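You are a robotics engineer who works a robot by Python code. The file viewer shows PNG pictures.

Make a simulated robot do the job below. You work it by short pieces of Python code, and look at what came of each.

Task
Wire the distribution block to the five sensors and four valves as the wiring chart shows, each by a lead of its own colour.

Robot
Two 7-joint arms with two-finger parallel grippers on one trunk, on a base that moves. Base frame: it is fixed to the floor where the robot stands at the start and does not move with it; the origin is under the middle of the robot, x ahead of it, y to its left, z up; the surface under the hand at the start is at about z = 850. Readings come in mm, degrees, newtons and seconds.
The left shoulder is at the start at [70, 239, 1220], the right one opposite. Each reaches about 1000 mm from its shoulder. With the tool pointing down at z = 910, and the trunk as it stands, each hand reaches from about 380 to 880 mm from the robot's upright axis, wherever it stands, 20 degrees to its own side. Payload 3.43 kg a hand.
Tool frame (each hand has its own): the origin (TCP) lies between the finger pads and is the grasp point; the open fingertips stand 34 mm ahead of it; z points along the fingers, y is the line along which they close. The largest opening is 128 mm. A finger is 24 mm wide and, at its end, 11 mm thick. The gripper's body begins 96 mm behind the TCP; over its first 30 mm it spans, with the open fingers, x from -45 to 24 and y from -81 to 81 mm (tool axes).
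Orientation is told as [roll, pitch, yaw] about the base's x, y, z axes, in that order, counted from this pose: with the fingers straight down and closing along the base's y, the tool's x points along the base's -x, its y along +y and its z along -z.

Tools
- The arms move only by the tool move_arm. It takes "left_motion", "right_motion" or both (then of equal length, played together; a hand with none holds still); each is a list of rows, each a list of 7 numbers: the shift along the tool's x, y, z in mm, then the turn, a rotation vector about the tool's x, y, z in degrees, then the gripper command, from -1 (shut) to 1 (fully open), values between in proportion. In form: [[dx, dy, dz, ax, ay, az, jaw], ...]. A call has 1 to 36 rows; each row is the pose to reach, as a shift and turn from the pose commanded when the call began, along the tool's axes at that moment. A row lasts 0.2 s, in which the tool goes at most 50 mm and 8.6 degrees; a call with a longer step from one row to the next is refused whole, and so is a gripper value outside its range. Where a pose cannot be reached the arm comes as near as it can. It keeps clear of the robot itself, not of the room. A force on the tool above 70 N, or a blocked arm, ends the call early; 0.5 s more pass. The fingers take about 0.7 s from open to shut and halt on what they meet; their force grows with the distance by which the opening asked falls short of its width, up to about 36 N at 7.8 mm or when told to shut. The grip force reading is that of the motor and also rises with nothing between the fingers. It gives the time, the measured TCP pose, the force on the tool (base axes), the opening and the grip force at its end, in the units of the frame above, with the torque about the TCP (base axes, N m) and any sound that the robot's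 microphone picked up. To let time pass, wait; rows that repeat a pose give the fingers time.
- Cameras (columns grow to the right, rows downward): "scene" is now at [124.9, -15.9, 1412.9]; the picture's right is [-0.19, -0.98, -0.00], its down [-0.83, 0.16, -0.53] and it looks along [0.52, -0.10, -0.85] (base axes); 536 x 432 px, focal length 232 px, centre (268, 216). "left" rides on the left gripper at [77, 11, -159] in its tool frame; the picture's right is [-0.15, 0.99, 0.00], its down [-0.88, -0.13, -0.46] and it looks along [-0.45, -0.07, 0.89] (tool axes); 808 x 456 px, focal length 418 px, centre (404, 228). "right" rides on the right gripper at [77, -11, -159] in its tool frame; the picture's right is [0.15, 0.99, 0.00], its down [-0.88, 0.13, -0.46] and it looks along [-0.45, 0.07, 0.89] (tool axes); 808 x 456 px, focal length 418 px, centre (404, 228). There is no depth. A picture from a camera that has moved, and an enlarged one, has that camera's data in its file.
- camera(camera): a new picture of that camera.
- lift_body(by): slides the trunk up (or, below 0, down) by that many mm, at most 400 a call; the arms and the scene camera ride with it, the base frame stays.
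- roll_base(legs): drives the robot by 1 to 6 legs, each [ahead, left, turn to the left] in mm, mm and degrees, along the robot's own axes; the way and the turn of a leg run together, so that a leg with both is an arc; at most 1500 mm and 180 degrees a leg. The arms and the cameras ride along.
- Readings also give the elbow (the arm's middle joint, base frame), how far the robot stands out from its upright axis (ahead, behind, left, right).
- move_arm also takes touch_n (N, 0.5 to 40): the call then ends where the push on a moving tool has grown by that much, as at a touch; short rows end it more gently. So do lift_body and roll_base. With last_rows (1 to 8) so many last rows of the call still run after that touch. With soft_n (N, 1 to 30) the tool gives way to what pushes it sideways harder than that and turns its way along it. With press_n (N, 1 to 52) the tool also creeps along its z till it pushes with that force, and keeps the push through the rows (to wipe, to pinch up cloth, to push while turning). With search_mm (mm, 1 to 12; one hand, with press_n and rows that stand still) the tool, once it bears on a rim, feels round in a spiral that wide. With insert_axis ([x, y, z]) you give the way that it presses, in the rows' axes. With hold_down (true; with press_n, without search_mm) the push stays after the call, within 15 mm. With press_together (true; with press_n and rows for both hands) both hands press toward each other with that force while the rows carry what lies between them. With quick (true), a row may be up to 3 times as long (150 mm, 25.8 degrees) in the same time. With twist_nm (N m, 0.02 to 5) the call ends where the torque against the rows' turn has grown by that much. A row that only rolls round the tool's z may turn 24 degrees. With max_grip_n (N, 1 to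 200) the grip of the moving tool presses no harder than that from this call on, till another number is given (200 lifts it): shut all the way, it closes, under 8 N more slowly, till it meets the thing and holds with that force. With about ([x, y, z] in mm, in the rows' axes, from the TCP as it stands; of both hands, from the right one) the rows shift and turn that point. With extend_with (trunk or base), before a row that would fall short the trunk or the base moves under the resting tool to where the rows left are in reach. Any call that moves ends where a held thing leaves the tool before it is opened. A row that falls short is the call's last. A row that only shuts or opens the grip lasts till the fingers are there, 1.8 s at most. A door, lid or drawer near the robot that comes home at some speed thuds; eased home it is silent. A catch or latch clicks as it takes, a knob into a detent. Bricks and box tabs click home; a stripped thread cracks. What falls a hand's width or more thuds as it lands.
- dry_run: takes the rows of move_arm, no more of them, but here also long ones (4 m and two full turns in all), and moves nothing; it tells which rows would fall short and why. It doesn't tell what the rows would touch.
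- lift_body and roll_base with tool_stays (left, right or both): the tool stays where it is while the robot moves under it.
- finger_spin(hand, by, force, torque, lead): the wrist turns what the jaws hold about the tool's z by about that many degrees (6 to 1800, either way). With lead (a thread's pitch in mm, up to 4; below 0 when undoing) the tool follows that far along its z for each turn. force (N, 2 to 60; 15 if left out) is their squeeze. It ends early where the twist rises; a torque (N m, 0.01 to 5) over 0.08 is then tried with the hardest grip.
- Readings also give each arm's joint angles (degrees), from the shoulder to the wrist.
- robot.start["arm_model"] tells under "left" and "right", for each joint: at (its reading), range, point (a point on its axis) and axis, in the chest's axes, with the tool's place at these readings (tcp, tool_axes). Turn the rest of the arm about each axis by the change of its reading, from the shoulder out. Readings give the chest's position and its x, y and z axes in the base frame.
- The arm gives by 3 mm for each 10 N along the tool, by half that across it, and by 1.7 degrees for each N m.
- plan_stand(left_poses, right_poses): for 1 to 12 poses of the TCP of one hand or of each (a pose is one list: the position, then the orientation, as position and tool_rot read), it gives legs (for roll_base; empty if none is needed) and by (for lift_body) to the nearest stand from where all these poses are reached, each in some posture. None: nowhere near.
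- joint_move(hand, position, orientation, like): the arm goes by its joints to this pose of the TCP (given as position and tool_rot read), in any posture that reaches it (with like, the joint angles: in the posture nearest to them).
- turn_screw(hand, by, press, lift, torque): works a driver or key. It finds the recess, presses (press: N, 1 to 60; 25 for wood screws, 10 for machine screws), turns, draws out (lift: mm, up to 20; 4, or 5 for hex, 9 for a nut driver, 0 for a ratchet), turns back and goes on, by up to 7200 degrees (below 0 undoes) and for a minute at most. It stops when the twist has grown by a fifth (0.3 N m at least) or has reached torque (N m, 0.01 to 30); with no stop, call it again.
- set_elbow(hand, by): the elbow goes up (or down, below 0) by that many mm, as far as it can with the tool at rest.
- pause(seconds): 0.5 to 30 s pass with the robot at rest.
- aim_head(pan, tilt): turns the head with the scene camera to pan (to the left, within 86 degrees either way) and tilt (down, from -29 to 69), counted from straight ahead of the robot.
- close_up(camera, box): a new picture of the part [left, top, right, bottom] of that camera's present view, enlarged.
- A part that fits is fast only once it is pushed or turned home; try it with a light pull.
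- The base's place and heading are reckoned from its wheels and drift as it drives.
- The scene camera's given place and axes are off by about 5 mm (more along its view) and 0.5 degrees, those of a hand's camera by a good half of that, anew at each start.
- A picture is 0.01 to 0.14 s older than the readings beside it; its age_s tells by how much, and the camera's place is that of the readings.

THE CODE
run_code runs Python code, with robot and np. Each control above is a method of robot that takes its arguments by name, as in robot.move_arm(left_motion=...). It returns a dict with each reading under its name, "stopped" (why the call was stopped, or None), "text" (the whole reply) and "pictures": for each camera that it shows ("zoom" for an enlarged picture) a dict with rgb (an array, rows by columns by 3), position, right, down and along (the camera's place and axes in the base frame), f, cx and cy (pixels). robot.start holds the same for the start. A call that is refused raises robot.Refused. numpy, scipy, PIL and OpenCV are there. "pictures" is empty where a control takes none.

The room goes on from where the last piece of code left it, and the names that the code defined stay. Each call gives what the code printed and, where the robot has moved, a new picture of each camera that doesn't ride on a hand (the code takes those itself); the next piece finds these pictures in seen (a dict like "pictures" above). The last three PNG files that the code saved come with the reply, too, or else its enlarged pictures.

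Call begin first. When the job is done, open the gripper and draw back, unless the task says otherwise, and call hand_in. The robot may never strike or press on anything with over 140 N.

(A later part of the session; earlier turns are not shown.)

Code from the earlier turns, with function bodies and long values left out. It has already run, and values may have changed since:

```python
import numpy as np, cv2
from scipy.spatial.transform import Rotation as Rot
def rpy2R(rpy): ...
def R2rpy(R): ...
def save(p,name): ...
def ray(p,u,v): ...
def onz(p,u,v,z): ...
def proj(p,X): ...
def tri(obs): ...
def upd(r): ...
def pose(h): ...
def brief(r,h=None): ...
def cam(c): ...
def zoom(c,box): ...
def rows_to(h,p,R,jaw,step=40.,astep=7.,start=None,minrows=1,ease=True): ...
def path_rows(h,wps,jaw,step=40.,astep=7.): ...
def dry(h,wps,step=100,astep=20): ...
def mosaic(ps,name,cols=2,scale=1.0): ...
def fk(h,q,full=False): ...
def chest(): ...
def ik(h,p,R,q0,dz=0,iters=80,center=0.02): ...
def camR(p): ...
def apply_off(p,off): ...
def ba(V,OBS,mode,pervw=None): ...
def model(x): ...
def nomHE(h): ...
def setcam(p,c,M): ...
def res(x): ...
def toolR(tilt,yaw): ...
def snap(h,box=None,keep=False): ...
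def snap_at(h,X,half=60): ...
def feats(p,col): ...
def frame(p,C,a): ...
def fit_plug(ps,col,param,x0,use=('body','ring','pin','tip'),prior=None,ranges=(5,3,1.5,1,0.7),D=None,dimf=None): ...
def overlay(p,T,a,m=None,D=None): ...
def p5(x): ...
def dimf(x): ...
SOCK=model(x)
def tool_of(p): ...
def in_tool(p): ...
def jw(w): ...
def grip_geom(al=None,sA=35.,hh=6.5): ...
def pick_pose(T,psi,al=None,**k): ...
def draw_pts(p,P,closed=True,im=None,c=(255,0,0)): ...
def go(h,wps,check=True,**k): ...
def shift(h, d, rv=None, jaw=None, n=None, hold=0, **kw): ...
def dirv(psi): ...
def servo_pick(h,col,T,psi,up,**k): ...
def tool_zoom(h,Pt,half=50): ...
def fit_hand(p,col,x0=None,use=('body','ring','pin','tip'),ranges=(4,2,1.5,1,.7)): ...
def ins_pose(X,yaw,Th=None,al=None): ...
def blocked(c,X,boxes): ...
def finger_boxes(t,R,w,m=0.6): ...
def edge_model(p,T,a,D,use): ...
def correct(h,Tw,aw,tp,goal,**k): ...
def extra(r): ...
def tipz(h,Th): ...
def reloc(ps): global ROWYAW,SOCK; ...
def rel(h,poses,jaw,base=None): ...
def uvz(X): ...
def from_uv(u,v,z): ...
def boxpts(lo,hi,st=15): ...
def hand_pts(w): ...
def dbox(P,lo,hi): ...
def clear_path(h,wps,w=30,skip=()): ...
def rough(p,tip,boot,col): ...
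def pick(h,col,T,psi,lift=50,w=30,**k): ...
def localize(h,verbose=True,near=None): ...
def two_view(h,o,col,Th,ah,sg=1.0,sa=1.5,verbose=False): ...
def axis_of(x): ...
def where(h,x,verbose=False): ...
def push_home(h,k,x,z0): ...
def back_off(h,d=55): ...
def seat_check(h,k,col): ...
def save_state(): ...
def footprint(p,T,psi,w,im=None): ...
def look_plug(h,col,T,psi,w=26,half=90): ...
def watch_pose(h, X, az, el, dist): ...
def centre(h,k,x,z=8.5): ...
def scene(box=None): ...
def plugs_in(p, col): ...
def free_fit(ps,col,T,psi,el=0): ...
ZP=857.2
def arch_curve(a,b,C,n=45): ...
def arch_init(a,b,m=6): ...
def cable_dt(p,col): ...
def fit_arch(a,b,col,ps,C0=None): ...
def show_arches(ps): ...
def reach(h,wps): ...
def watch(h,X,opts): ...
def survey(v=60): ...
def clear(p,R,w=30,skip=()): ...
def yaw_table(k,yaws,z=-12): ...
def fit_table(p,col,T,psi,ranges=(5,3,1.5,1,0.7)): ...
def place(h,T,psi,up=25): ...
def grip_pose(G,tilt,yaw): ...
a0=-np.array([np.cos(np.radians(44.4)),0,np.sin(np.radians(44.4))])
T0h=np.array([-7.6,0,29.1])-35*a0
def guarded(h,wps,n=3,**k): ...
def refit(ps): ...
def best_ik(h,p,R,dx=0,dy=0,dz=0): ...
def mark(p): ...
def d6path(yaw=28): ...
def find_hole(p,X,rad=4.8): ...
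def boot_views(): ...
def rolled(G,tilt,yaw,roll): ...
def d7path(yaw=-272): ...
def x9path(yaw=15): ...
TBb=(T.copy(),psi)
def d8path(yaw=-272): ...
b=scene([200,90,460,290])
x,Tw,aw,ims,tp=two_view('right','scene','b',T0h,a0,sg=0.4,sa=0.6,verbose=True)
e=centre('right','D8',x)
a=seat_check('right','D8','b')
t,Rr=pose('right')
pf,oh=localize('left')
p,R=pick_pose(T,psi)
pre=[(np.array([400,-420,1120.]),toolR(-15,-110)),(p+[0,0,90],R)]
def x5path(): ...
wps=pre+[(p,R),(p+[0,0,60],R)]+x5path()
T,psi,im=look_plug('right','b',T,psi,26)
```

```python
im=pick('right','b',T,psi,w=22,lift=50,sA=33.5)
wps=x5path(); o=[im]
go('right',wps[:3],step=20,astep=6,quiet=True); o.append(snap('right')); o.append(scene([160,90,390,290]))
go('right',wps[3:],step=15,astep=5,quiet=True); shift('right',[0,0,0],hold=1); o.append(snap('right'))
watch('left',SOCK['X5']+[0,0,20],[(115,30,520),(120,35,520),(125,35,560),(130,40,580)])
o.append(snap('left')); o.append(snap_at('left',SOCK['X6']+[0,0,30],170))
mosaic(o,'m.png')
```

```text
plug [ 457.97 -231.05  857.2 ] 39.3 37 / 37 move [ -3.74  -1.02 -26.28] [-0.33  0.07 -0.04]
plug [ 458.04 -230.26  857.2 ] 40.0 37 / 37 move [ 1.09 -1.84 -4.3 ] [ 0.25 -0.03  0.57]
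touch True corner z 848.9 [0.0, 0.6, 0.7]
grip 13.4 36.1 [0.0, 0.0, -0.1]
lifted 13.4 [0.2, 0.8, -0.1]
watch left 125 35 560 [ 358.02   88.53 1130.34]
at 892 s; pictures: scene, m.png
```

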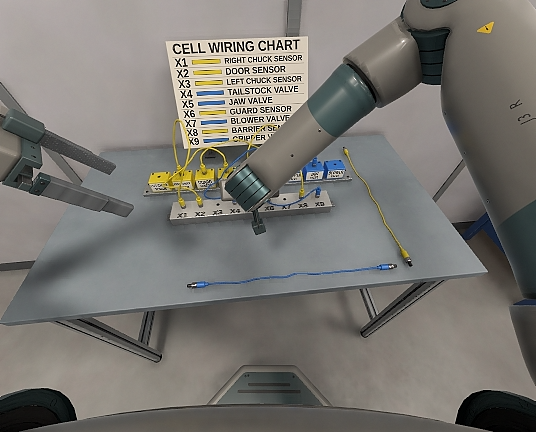

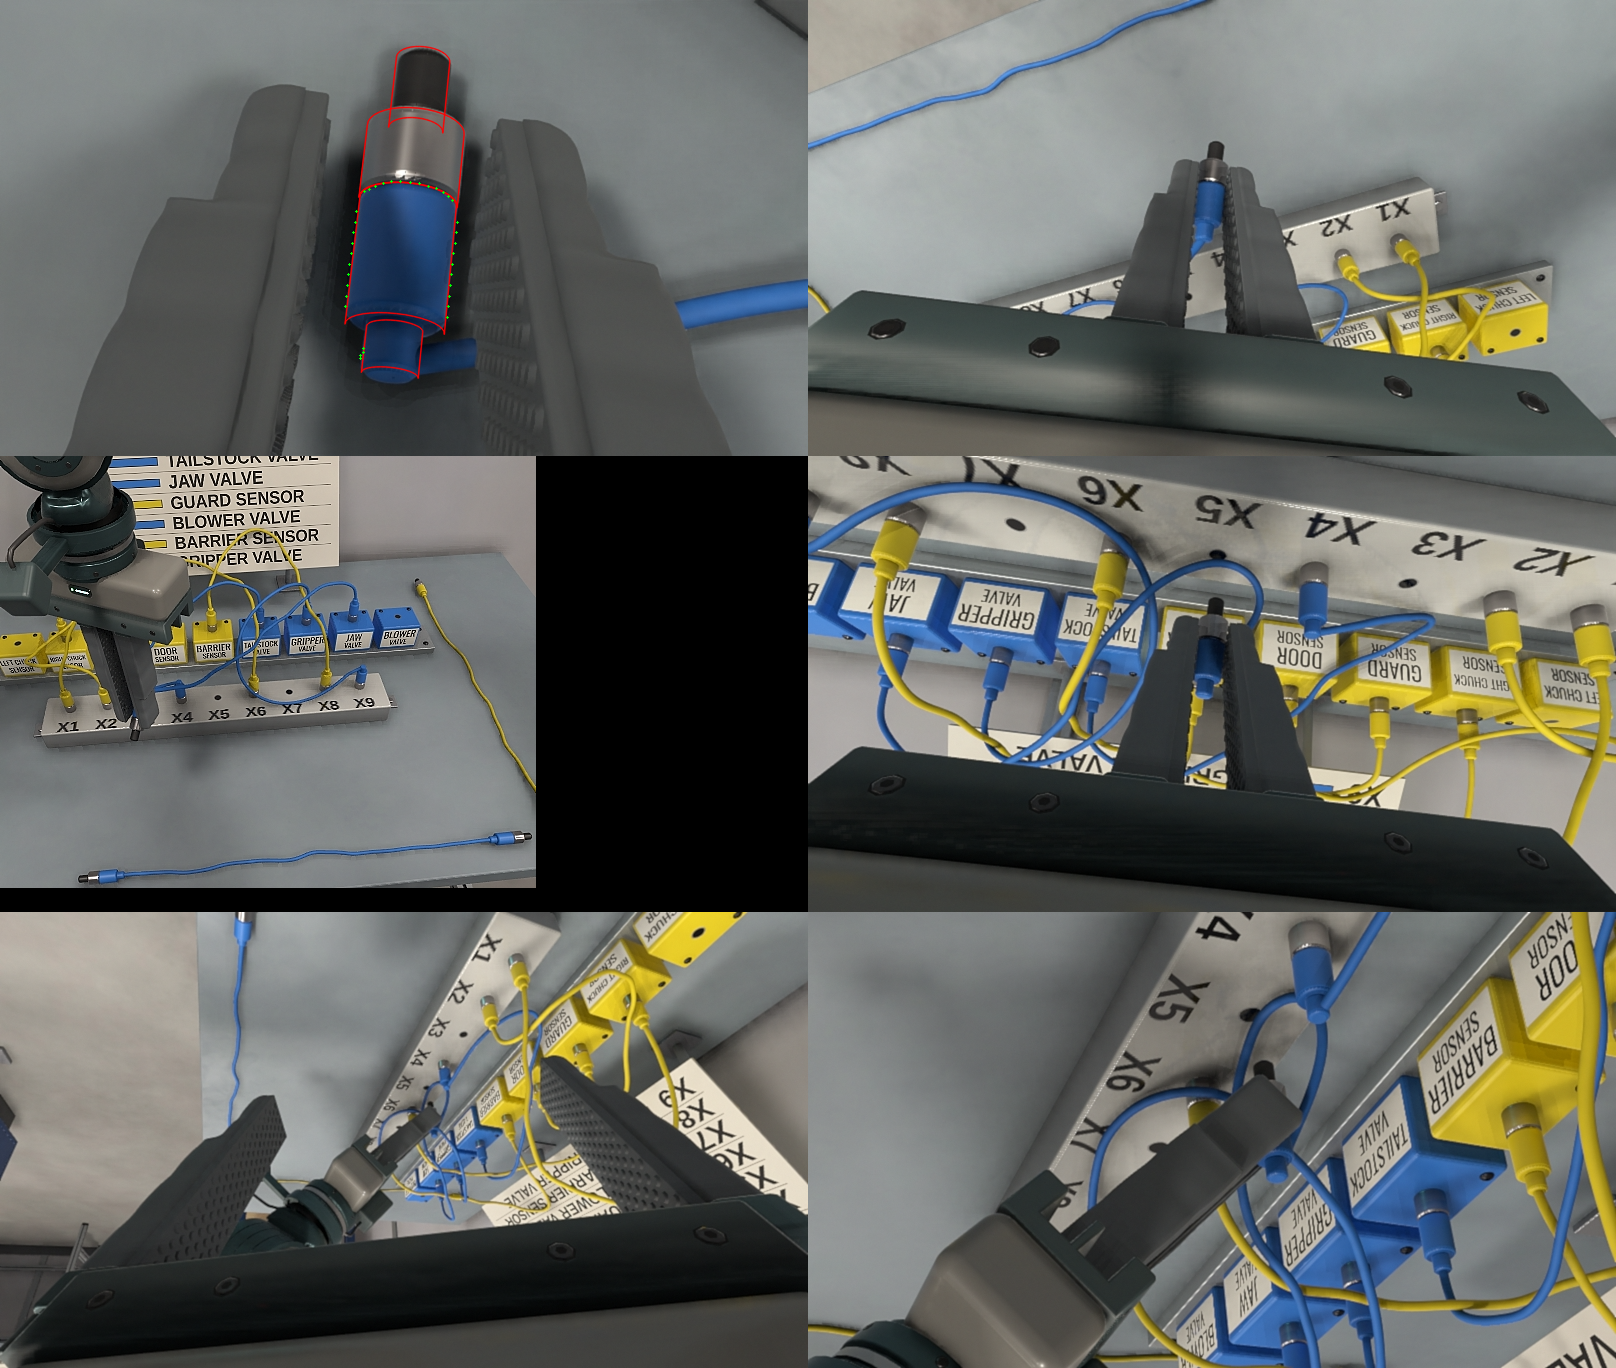

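```python
wps=[ins_pose(from_uv(-120,5,940),6),ins_pose(from_uv(-62,8,935),6),ins_pose(from_uv(-62,8,888),6)]
w2=[ins_pose(from_uv(-100,4,890),6),ins_pose(SOCK['X5']+[0,0,12],6)]
print(clear_path('right',wps+w2,14))
guarded('right',wps); shift('right',[0,0,0],hold=2); o=[snap('right'),snap_at('left',SOCK['X5']+[20,0,20],130)]
guarded('right',w2); shift('right',[0,0,0],hold=2); o+=[snap('right'),snap_at('left',SOCK['X5']+[20,0,20],130)]
mosaic(o,'m.png')
```

```text
{'fdev': 30, 'fblock': 25, 'fplug': 15, 'fX6': 28, 'fX8': 56}
at 902 s; pictures: scene, m.png
```

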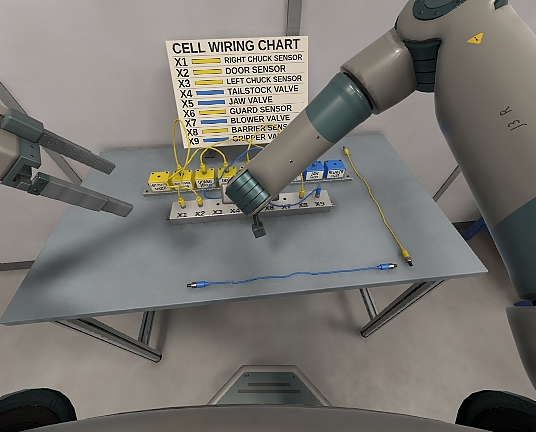

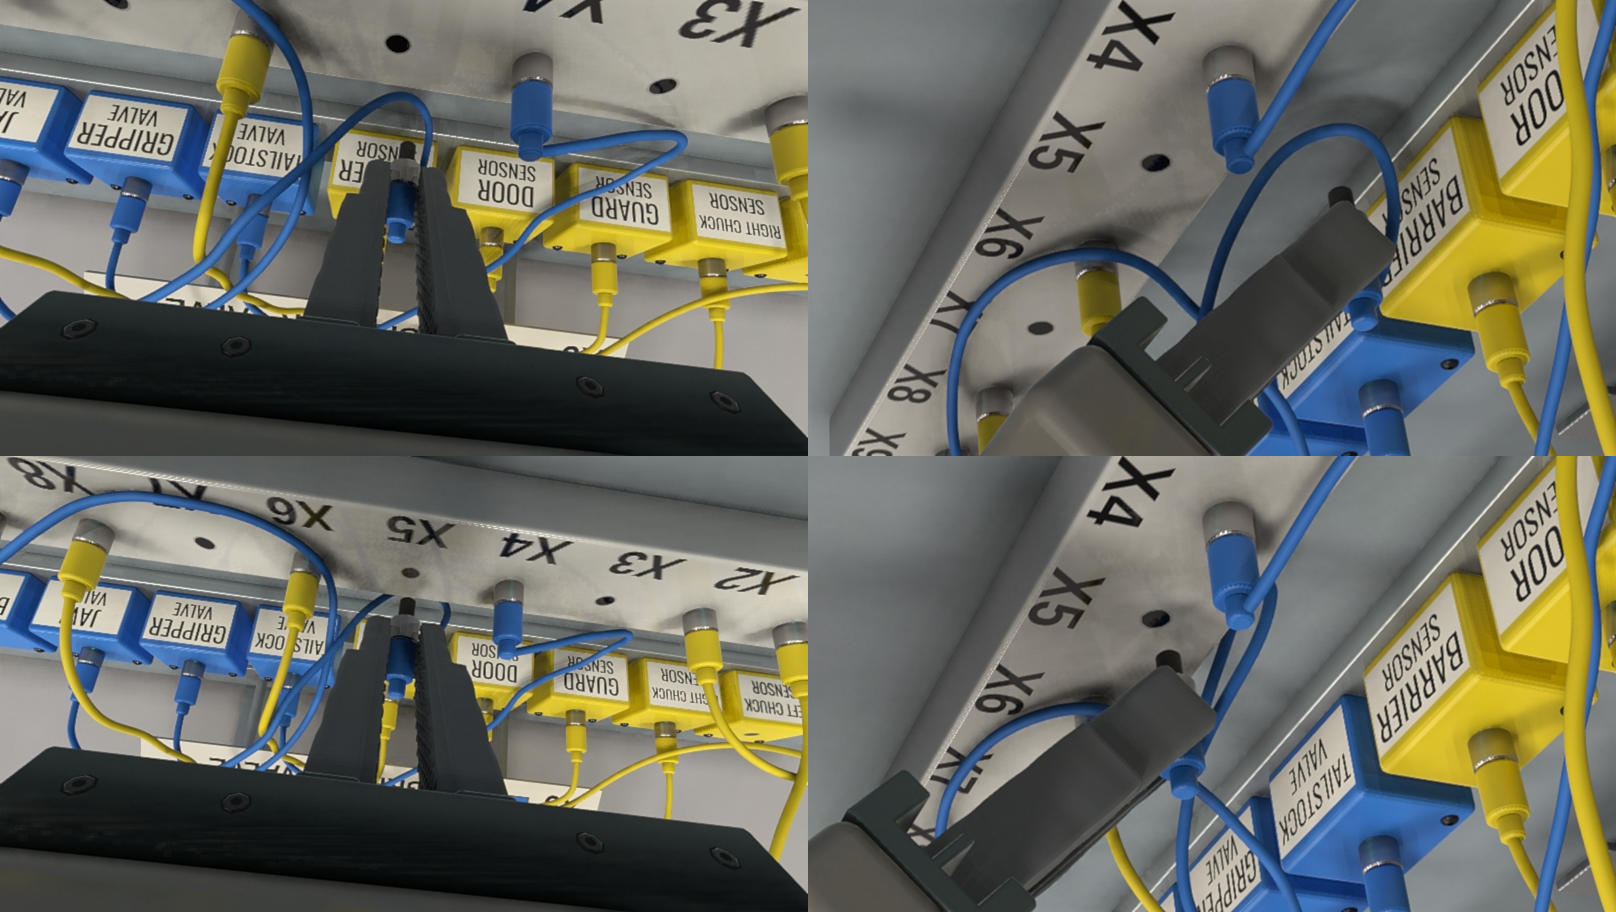

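```python
x,Tw,aw,ims,tp=two_view('right','left','b',T0h+1.5*a0,a0,sg=0.4,sa=0.6,verbose=True); print(Tw-SOCK['X5'])
mosaic(ims,'m.png')
assert abs(x[3]-44.4)<1.3 and abs(x[1])<1
x[4]=0.2
e=centre('right','X5',x)
push_home('right','X5',x,e[2])
t,Rr=pose('right'); guarded('right',[(t-Rr[:,2]*50,Rr)]); shift('right',[0,0,0],hold=1)
a=seat_check('right','X5','b'); b=snap_at('left',SOCK['X6']+[0,0,20],150)
go('right',[(np.array([450,-220,1080.]),toolR(22,0)),(np.array([400,-450,1150.]),toolR(0,0))],quiet=True)
go('left',[(np.array([380,200,1180.]),toolR(10,-20))],quiet=True)
mosaic(ims+[a,b,scene([160,90,390,290]),scene([230,120,340,220])],'m.png')
```

```text
loc right ['X3', 'X5', 'X7'] [ 0.28  1.57  0.81 -0.06  0.01  0.08] rms 0.03
loc left ['D1', 'X3', 'X5'] [-0.08  0.23  0.22 -0.01 -0.05  0.07] rms 0.03
in hand [15.46  0.2  52.83 44.33  0.1 ] G [-9.58  0.13 28.38] 42 / 51 0.11 world [ 545.28 -158.06  896.74] [ 0.6 -0.3]
[ 2.04  0.69 14.4 ]
off [-0.51  0.29  8.99] [0.2 0.2] holes 3
off [ 0.01 -0.49  8.58] [0.1 0.2] holes 3
fed [-0.03 -0.09 -1.82] [-1.1, -0.2, 0.7] None None
  push [ 0.03 -0.04 -3.55] [-2.55, 0.25, 3.6] 
  push [-0.1   0.   -5.38] [-1.29, -0.08, 3.55] 
  push [ 0.   -0.06 -6.57] [-3.16, -0.33, 6.68] 
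  push [ 0.02  0.05 -7.31] [-3.69, 0.73, 9.01] 
  push [ 0.03  0.   -7.75] [-3.89, 0.33, 11.23] 
  push [ -0.09  -0.01 -11.21] [-3.01, -0.26, 9.3] snap
  push [  0.09  -0.08 -12.1 ] [-3.25, -1.39, 11.84] 
  push [  0.11   0.02 -12.11] [-3.84, -1.5, 15.21] 
pull [0.71, 2.75, -2.87] depth [ -0.06   0.02 -12.04]
at 925 s; pictures: scene, m.png
```

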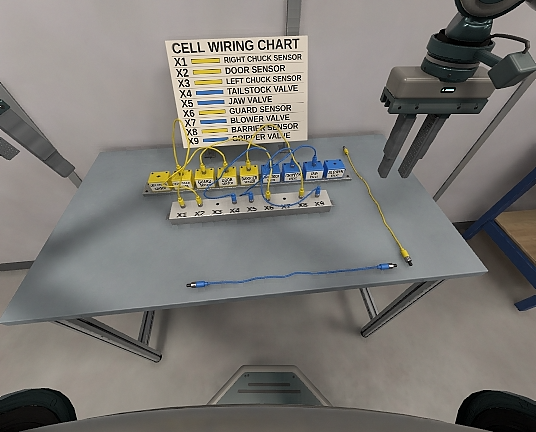

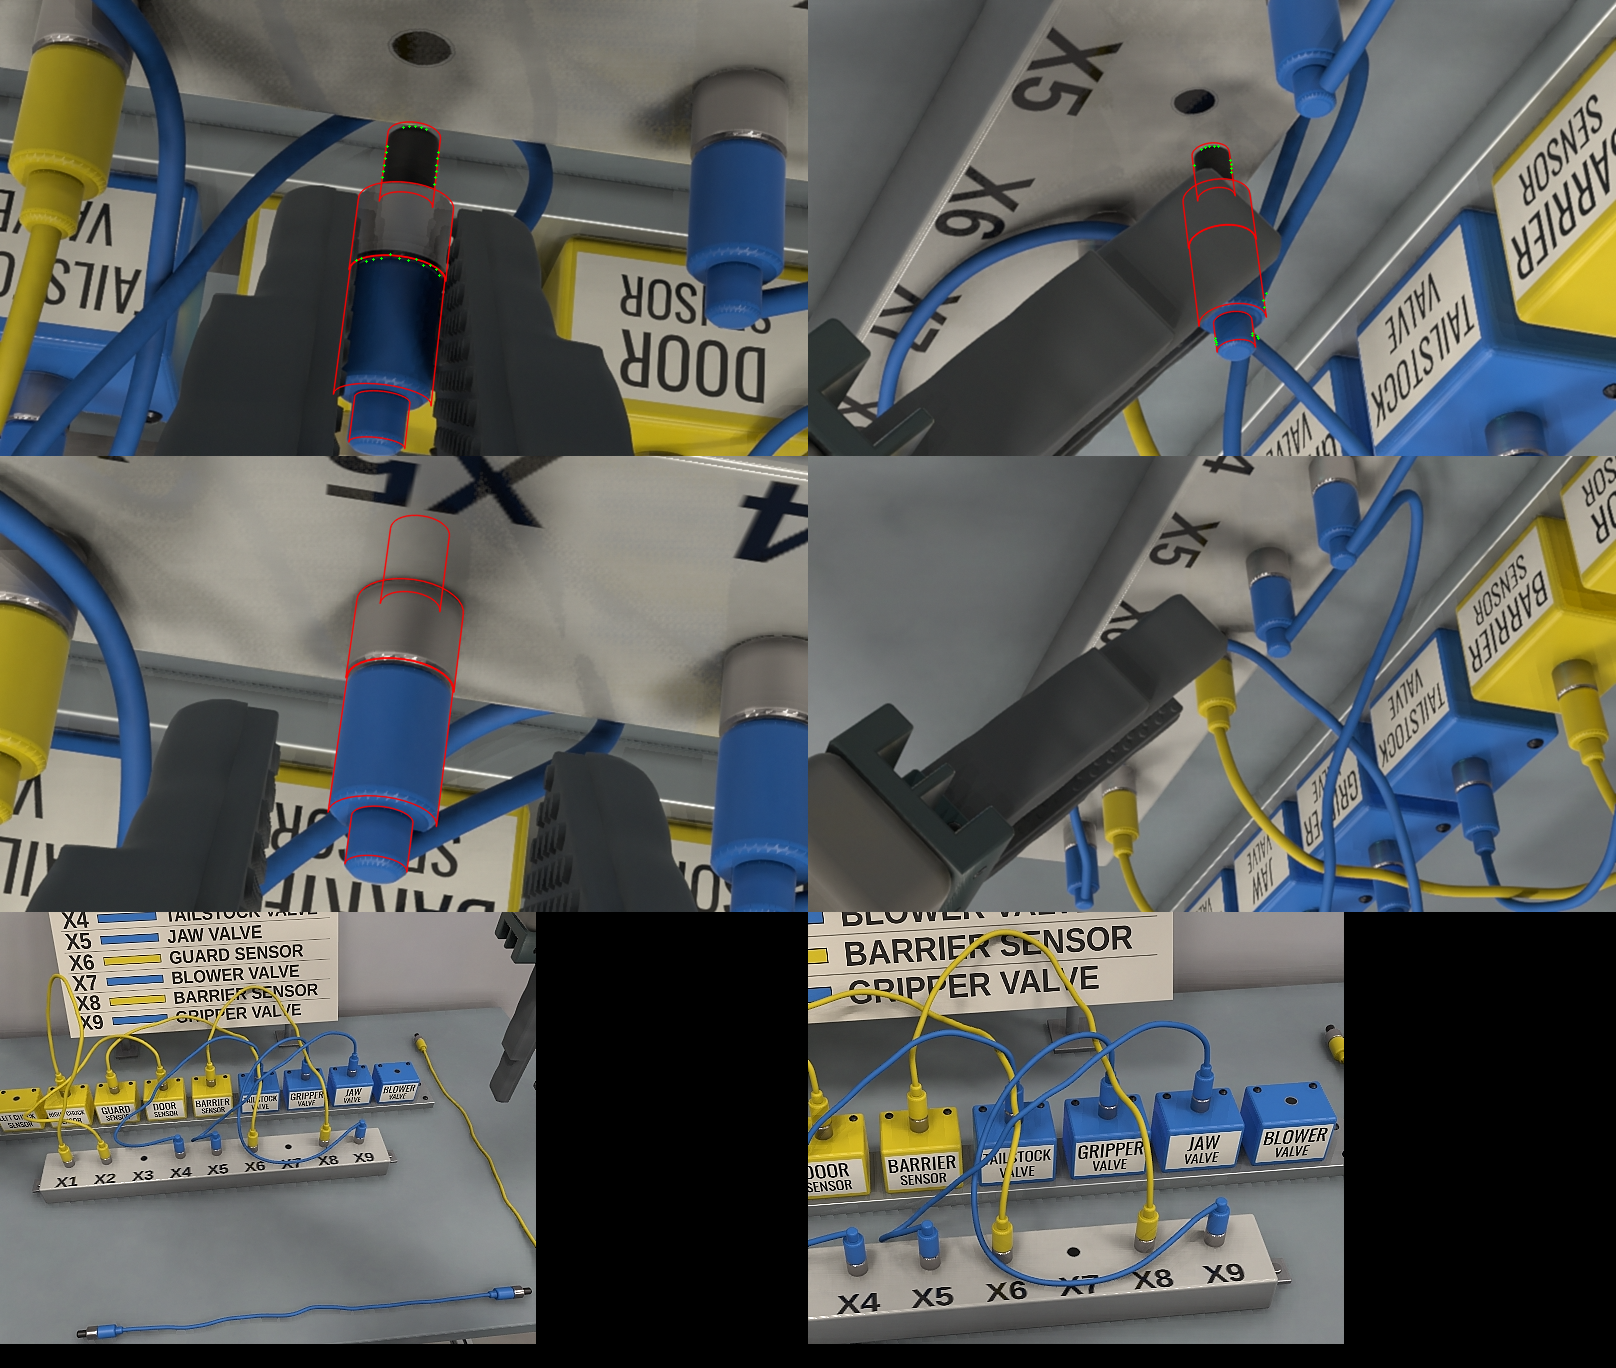

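```python
go('right',[(np.array([480,-720,1180.]),toolR(0,0))],quiet=True)
T,psi=TBb; p,R=pick_pose(T,psi)
pre=[(np.array([360,-150,1150.]),toolR(0,40)),(np.array([340,-400,1080.]),toolR(-30,90)),(p+[0,0,90],R)]
def x7path(yaw=6): return [grip_pose([370,-460,980],-20,70),grip_pose([420,-380,1030],15,30),ins_pose(SOCK['X7']+[-70,-20,80],yaw),ins_pose(SOCK['X7']+[-15,0,45],yaw),ins_pose(SOCK['X7']+[0,0,15],yaw)]
wps=pre+[(p,R),(p+[0,0,60],R)]+x7path()+[ins_pose(SOCK['X7']+[0,0,-20],6)]
print(dry('left',wps,step=120,astep=25)['text'],clear_path('left',wps,14))
go('left',pre,jaw=jw(40)); shift('left',[0,0,0],hold=1)
T,psi,im=look_plug('left','b',T,psi,28); mosaic([snap('left'),im],'m.png')
```

```text
every row is in reach {'fblock': -2, 'fplug': 23, 'fX6': 25, 'fX8': 28}
left p [334.1, -497.6, 974.1] rot [0.4, 45.1, 93.7] F [-0.9, 0.4, -0.3] T [-0.03, 0.03, -0.01] w 40.2 g 0.1 q [78.8, 0.8, -91.7, 110.5, -121.8, 51.2, 29.8]
plug [ 337.92 -547.13  857.2 ] -83.4 37 / 41
at 935 s; pictures: scene, m.png
```

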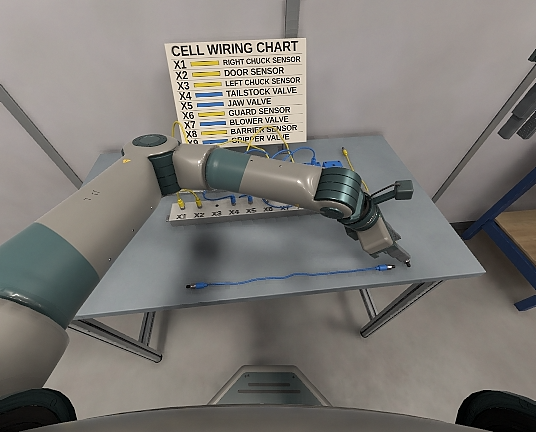

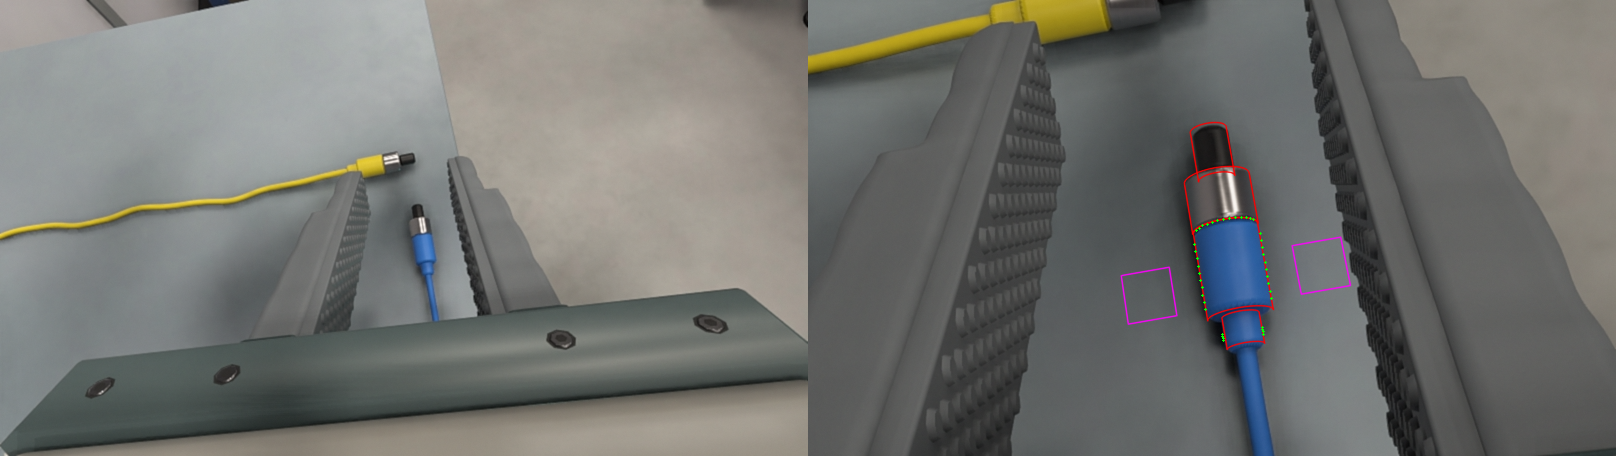

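```python
def vpose(T,psi,yaw,s=30,z=885.5): 
    return np.array([*(np.array(T)-s*dirv(psi))[:2],z]),toolR(0,yaw)
def vpick(h,col,T,psi,yaw,w=30):
    dy=yaw-psi
    p,R=vpose(T,psi,yaw); go(h,[(p+[0,0,45],R)],jaw=jw(w+14),quiet=True); shift(h,[0,0,0],hold=1)
    for up in(15,5):
        pz=snap_at(h,T-28*dirv(psi),60); T,psi,info=fit_table(pz,col,T,psi); t,Rr=tool_of(pz); p,R=vpose(T,psi,psi+dy); d=p+[0,0,up]-t
        print('plug',T,round(psi,1),info['inl'],'/',info['n'],'move',d)
        if info['inl']<20 or np.linalg.norm(d[:2])>14: save(overlay(pz,*p5([*T,psi,0]),info['M'][0]),'bad.png'); raise RuntimeError('poor fit')
        shift(h,d,Rot.from_matrix(R@Rr.T).as_rotvec(degrees=True),jaw=jw(w),n=3,hold=1)
    r=shift(h,[0,0,-10],n=10,touch_n=2.5); print('touch',bool(r['stopped']),pose(h)[0]); shift(h,[0,0,0.7])
    r=shift(h,[0,0,0],jaw=-1,hold=3); print('grip',r[h+'_width']); shift(h,[0,0,25],n=3)
    return T,psi
def vplace(h,T,psi,yaw):
    p,R=vpose(T,psi,yaw); go(h,[(p+[0,0,25],R),(p+[0,0,4],R)],step=15,astep=5,quiet=True)
    r=shift(h,[0,0,-10],n=10,touch_n=2.5); print('set down',bool(r['stopped']),pose(h)[0]); shift(h,[0,0,0.5]); shift(h,[0,0,0],jaw=jw(32),hold=2); r=shift(h,[0,0,80],n=4,hold=1); print(r.get('heard'))
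z=scene([160,90,390,290]); T2=onz(z,77,421,ZP); B=onz(z,122,419,ZP); psi2=np.degrees(np.arctan2(*(T2-B)[1::-1])); print(T2,psi2)
go('left',[(np.array([330,-400,1050.]),toolR(-25,94)),(np.array([300,-60,1020.]),toolR(0,96))],jaw=jw(60),quiet=True); shift('left',[0,0,0],hold=1)
T2,psi2,im=look_plug('left','b',T2,psi2,28); mosaic([snap('left'),im],'m.png')
```

```text
[286.08 -10.46 857.2 ] 92.9175676873713
plug [280.02 -10.75 857.2 ] 96.0 41 / 41
at 939 s; pictures: scene, m.png
```

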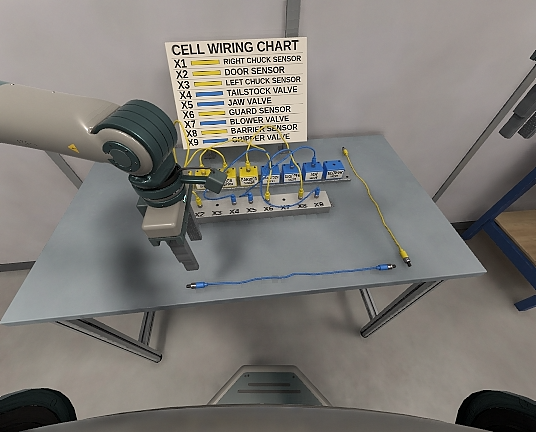

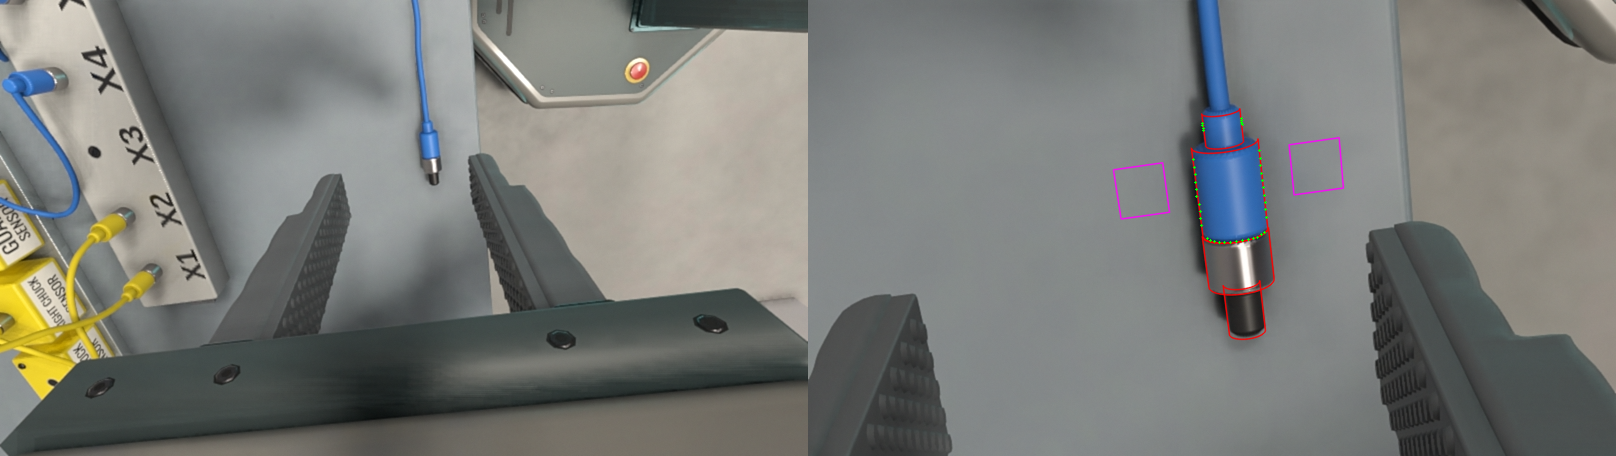

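```python
T2,psi2=vpick('left','b',T2,psi2,96)
vplace('left',np.array([365,125,ZP]),92,92)
go('left',[(np.array([340,-50,1060.]),toolR(-10,92)),(np.array([335,-330,1030.]),toolR(-35,92))],jaw=jw(70),quiet=True); shift('left',[0,0,0],hold=1)
pf=snap('left'); mosaic([pf,scene([160,90,390,290])],'m.png')
```

```text
plug [279.73 -11.37 857.2 ] 96.2 41 / 41 move [  0.03   1.2  -28.68]
plug [281.3  -10.79 857.2 ] 96.0 39 / 41 move [ -0.36   0.63 -11.37]
touch True [281.9 -39.6 884.2]
grip 13.3
set down True [365.7  96.4 885.5]
None
at 959 s; pictures: scene, m.png
```

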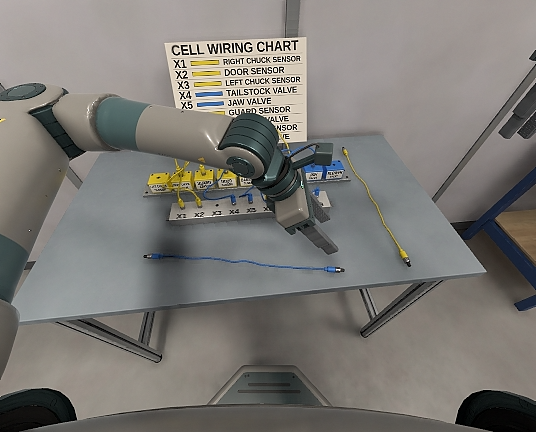

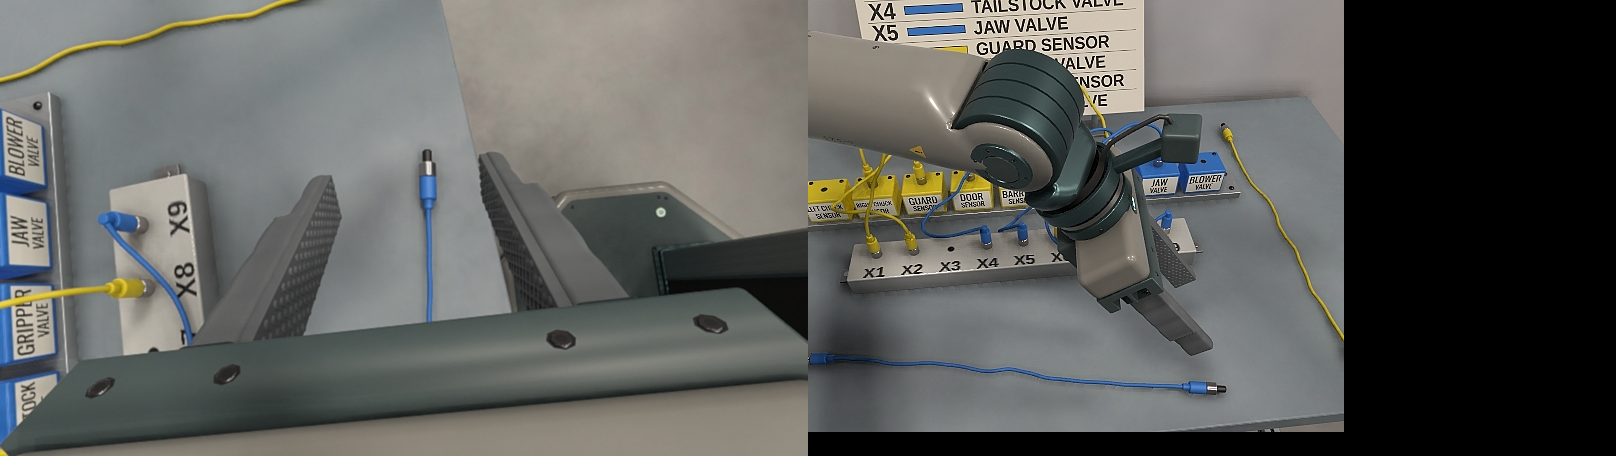

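```python
T,psi,im=rough(pf,(427,150),(429,209),'b'); p,R=pick_pose(T,psi)
def x7path(yaw=6): return [grip_pose([350,-350,980],-20,70),grip_pose([410,-320,1030],15,30),ins_pose(SOCK['X7']+[-70,-10,80],yaw),ins_pose(SOCK['X7']+[-15,0,45],yaw),ins_pose(SOCK['X7']+[0,0,15],yaw)]
wps=[(p+[0,0,80],R),(p,R),(p+[0,0,60],R)]+x7path()+[ins_pose(SOCK['X7']+[0,0,-20],6)]
print(dry('left',wps,step=120,astep=25)['text'],clear_path('left',wps,14))
go('left',[(p+[0,0,80],R)],jaw=jw(30),quiet=True)
im=pick('left','b',T,psi,w=28,lift=60)
wps=x7path(); go('left',wps[:3],step=20,astep=6,quiet=True); guarded('left',wps[3:]); shift('left',[0,0,0],hold=1)
watch('right',SOCK['X7']+[0,0,20],[(-110,30,520),(-115,30,560),(-120,35,560),(-115,35,600)])
x,Tw,aw,ims,tp=two_view('left','right','b',T0h,a0,sg=0.4,sa=0.6,verbose=True); print(Tw-SOCK['X7'])
mosaic(ims+[snap('left'),snap_at('right',SOCK['X7']+[0,0,40],170)],'m.png')
```

```text
plug [ 325.97 -412.64  857.2 ] -93.5 37 / 41
every row is in reach {'fblock': -2, 'fplug': 23, 'fX6': 25, 'fX8': 28}
plug [ 325.56 -410.48  857.2 ] -93.3 37 / 41 move [  0.6   -0.53 -25.62] [-0.06 -0.2   0.27]
plug [ 325.66 -411.12  857.2 ] -93.6 33 / 41 move [ 0.08  0.38 -4.51] [-0.16 -0.3  -0.42]
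touch True corner z 849.4 [-0.6, -0.3, 0.7]
grip 13.3 36.5 [0.1, 0.0, 1.0]
lifted 13.3 [0.6, 0.1, 0.2]
no watch pose for right
loc left ['X7'] [ 0.67  1.2   0.11 -0.04  0.03  0.01] rms 0.02
loc right ['X7', 'D9'] [-0.1   0.09  0.1  -0.03 -0.06 -0.01] rms 0.03
in hand [18.38 -0.91 54.64 43.38 -1.79] G [-7.04  0.19 30.61] 38 / 40 0.06 world [ 554.8  -263.71  896.43] [1.3 1.8]
[-0.11 -1.62 14.09]
at 979 s; pictures: scene, m.png
```

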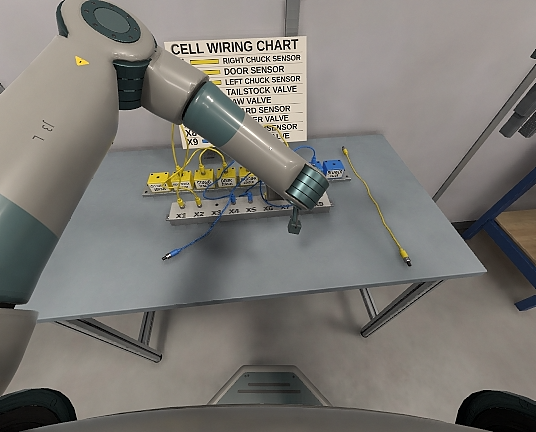

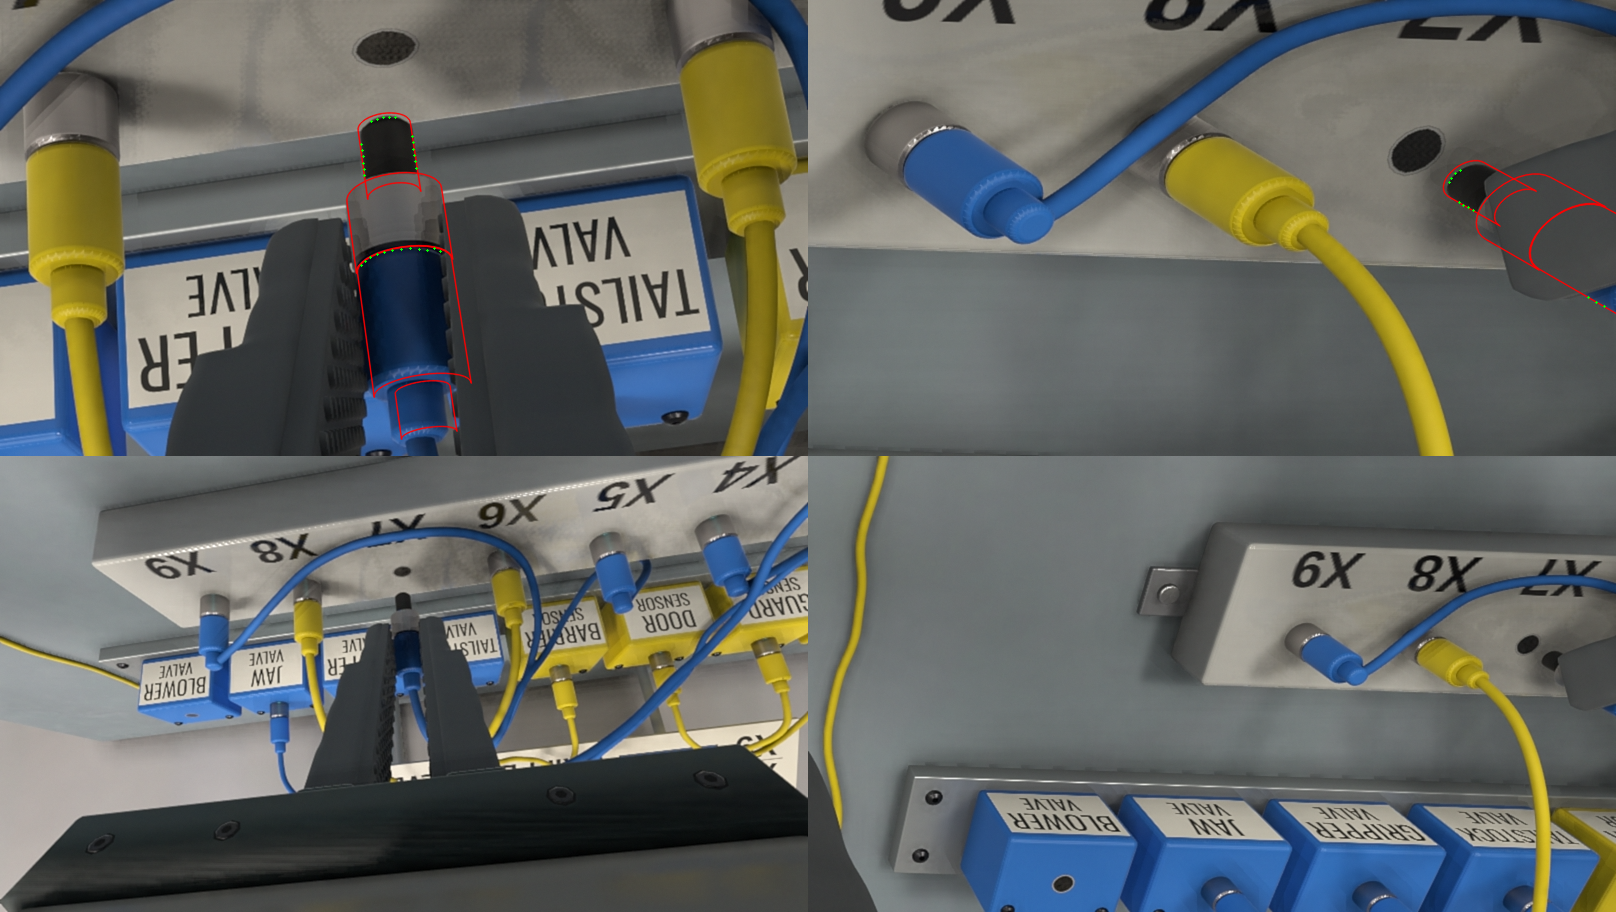

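```python
x[3]=44.0; x[4]=-0.3
e=centre('left','X7',x)
push_home('left','X7',x,e[2])
t,Rr=pose('left'); guarded('left',[(t-Rr[:,2]*50,Rr)]); shift('left',[0,0,0],hold=1)
a=seat_check('left','X7','b')
t,Rr=pose('left'); guarded('left',[(t-Rr[:,2]*50-np.array([20,0,0]),Rr)])
go('left',[(np.array([400,-220,1150.]),toolR(15,0)),(np.array([340,60,1100.]),toolR(-5,-40))],quiet=True,jaw=1.0); shift('left',[0,0,0],hold=1)
pf=snap('left')
mosaic([a,pf,scene([100,90,400,330])],'m.png')
```

```text
off [-0.18  0.04  7.8 ] [0.  0.2] holes 1
fed [-0.4  -0.62 -3.03] [-0.8, 0.1, 2.4] None None
  push [-1.02 -0.28 -4.34] [-0.77, 0.32, 3.74] 
  push [-0.99 -0.89 -4.86] [-0.52, 0.58, 3.66] 
  push [-0.27  0.36 -7.84] [-2.09, 0.72, 6.95] 
  push [-0.76 -0.11 -8.28] [-1.24, 0.52, 9.36] 
  push [ 0.07 -1.   -8.64] [-1.39, 0.54, 11.4] 
  push [  0.04  -0.75 -11.88] [-0.31, 0.27, 8.57] snap
  push [ -0.73  -0.42 -12.24] [-0.4, 0.96, 12.72] 
pull [0.12, -2.37, -3.61] depth [ -0.53  -0.13 -13.  ]
at 1001 s; pictures: scene, m.png
```

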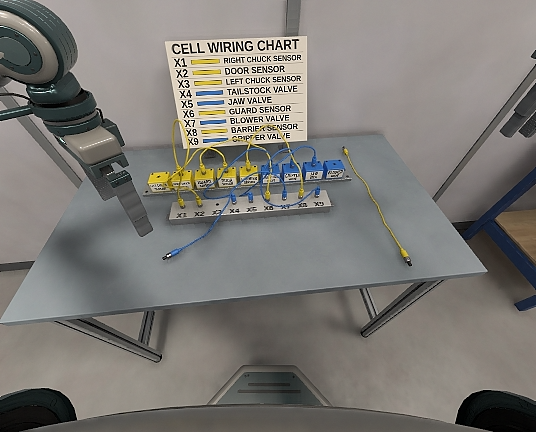

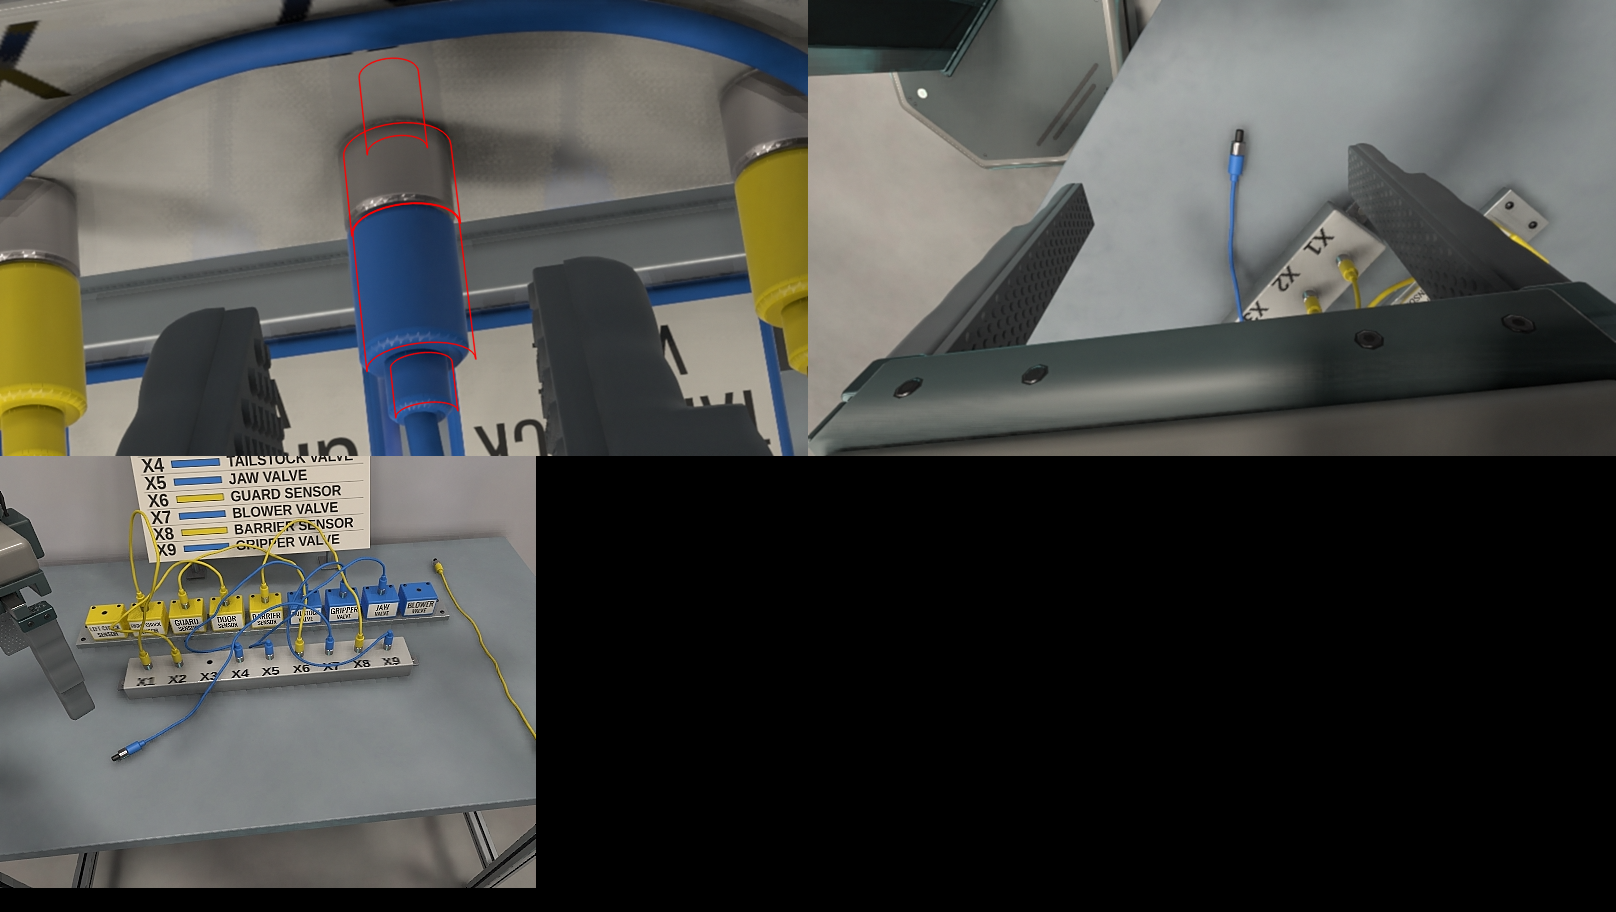

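```python
T,psi,im=rough(pf,(432,129),(425,184),'b'); p,R=pick_pose(T,psi)
go('left',[(np.array([400,380,1180.]),toolR(0,-20))],quiet=True)
pre=[(np.array([380,-400,1180.]),toolR(0,-20)),(np.array([330,-60,1130.]),toolR(-20,-50)),(p+[0,0,90],R)]
def d9path(yaw=15): return [grip_pose([340,-50,1040],-30,-45),grip_pose([380,-260,1150],-15,-10),grip_pose([500,-480,1130],10,10),grip_pose([620,-540,1060],35,yaw),ins_pose(SOCK['D9']+[-10,-30,60],yaw),ins_pose(SOCK['D9']+[0,0,20],yaw)]
wps=pre+[(p,R),(p+[0,0,60],R)]+d9path()+[ins_pose(SOCK['D9']+[0,0,-20],15)]
print(dry('right',wps,step=120,astep=25)['text'],clear_path('right',wps,14))
go('right',pre,jaw=jw(40)); shift('right',[0,0,0],hold=1)
T,psi,im=look_plug('right','b',T,psi,28); mosaic([snap('right'),im],'m.png')
```

```text
plug [355.24  69.71 857.2 ] 126.6 38 / 41
Traceback (most recent call last):
  File "code101", line 3, in <module>
    go('left',[(np.array([400,380,1180.]),toolR(0,-20))],quiet=True)
    ~~^^^^^^^^^^^^^^^^^^^^^^^^^^^^^^^^^^^^^^^^^^^^^^^^^^^^^^^^^^^^^^
  File "code20", line 6, in go
    if 'every row is in reach' not in t: raise RuntimeError(t)
                                         ^^^^^^^^^^^^^^^^^^^^^
RuntimeError: left hand would fall short: row 5, 6 (row 5: joint 6, 7 at its end (1 is at the shoulder); short by 28.0 mm and 1.0 degrees; another posture of the arm reaches the last pose; with extend_with the robot looks for a place from which the rows are in reach)
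at 1001 s; pictures: scene, 1740_zoom.png
```

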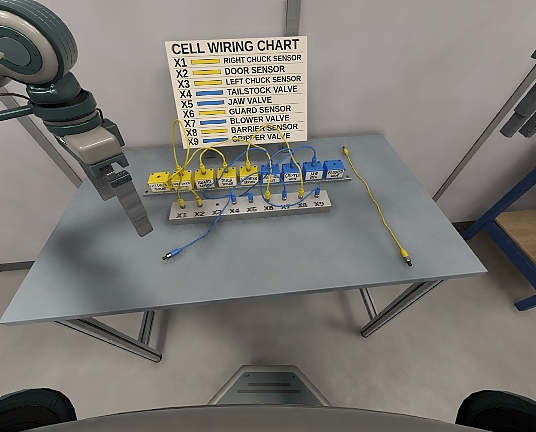

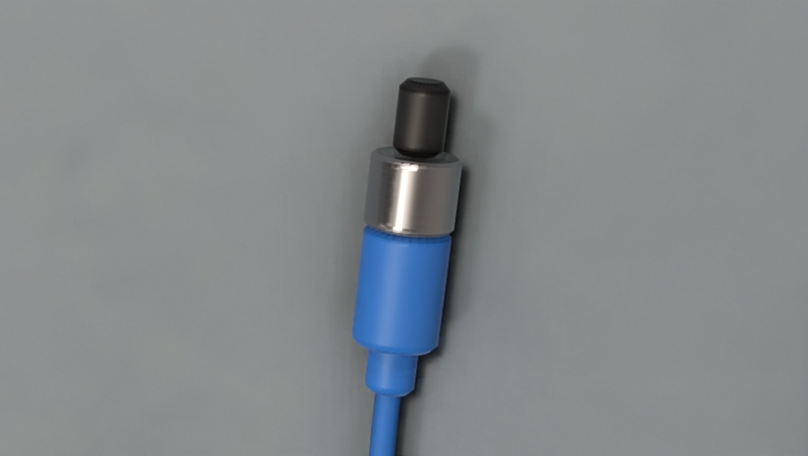

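```python
go('left',[(np.array([400,400,1150.]),toolR(10,20))],quiet=True)
pre=[(np.array([380,-400,1180.]),toolR(0,-20)),(np.array([330,-60,1130.]),toolR(-20,-50)),(p+[0,0,90],R)]
def d9path(yaw=15): return [grip_pose([340,-50,1040],-30,-45),grip_pose([380,-260,1150],-15,-10),grip_pose([500,-480,1130],10,10),grip_pose([620,-540,1060],35,yaw),ins_pose(SOCK['D9']+[-10,-30,60],yaw),ins_pose(SOCK['D9']+[0,0,20],yaw)]
wps=pre+[(p,R),(p+[0,0,60],R)]+d9path()+[ins_pose(SOCK['D9']+[0,0,-20],15)]
print(dry('right',wps,step=120,astep=25)['text'],clear_path('right',wps,14))
go('right',pre,jaw=jw(40)); shift('right',[0,0,0],hold=1)
T,psi,im=look_plug('right','b',T,psi,28); mosaic([snap('right'),im],'m.png')
```

```text
every row is in reach {'fdev': -2, 'fplug': 47, 'bblock': 37, 'bplug': 6, 'bX1': 22, 'bX8': 41, 'bX2': 13}
right p [386.9, 29.0, 970.1] rot [0.1, 45.0, -53.3] F [-0.3, -0.8, 0.7] T [-0.01, 0.0, -0.01] w 40.2 g 0.0 q [94.3, 0.3, -107.9, 85.1, -41.2, 45.0, -66.9]
plug [355.14  71.13 857.2 ] 126.3 36 / 41
at 1010 s; pictures: scene, m.png
```

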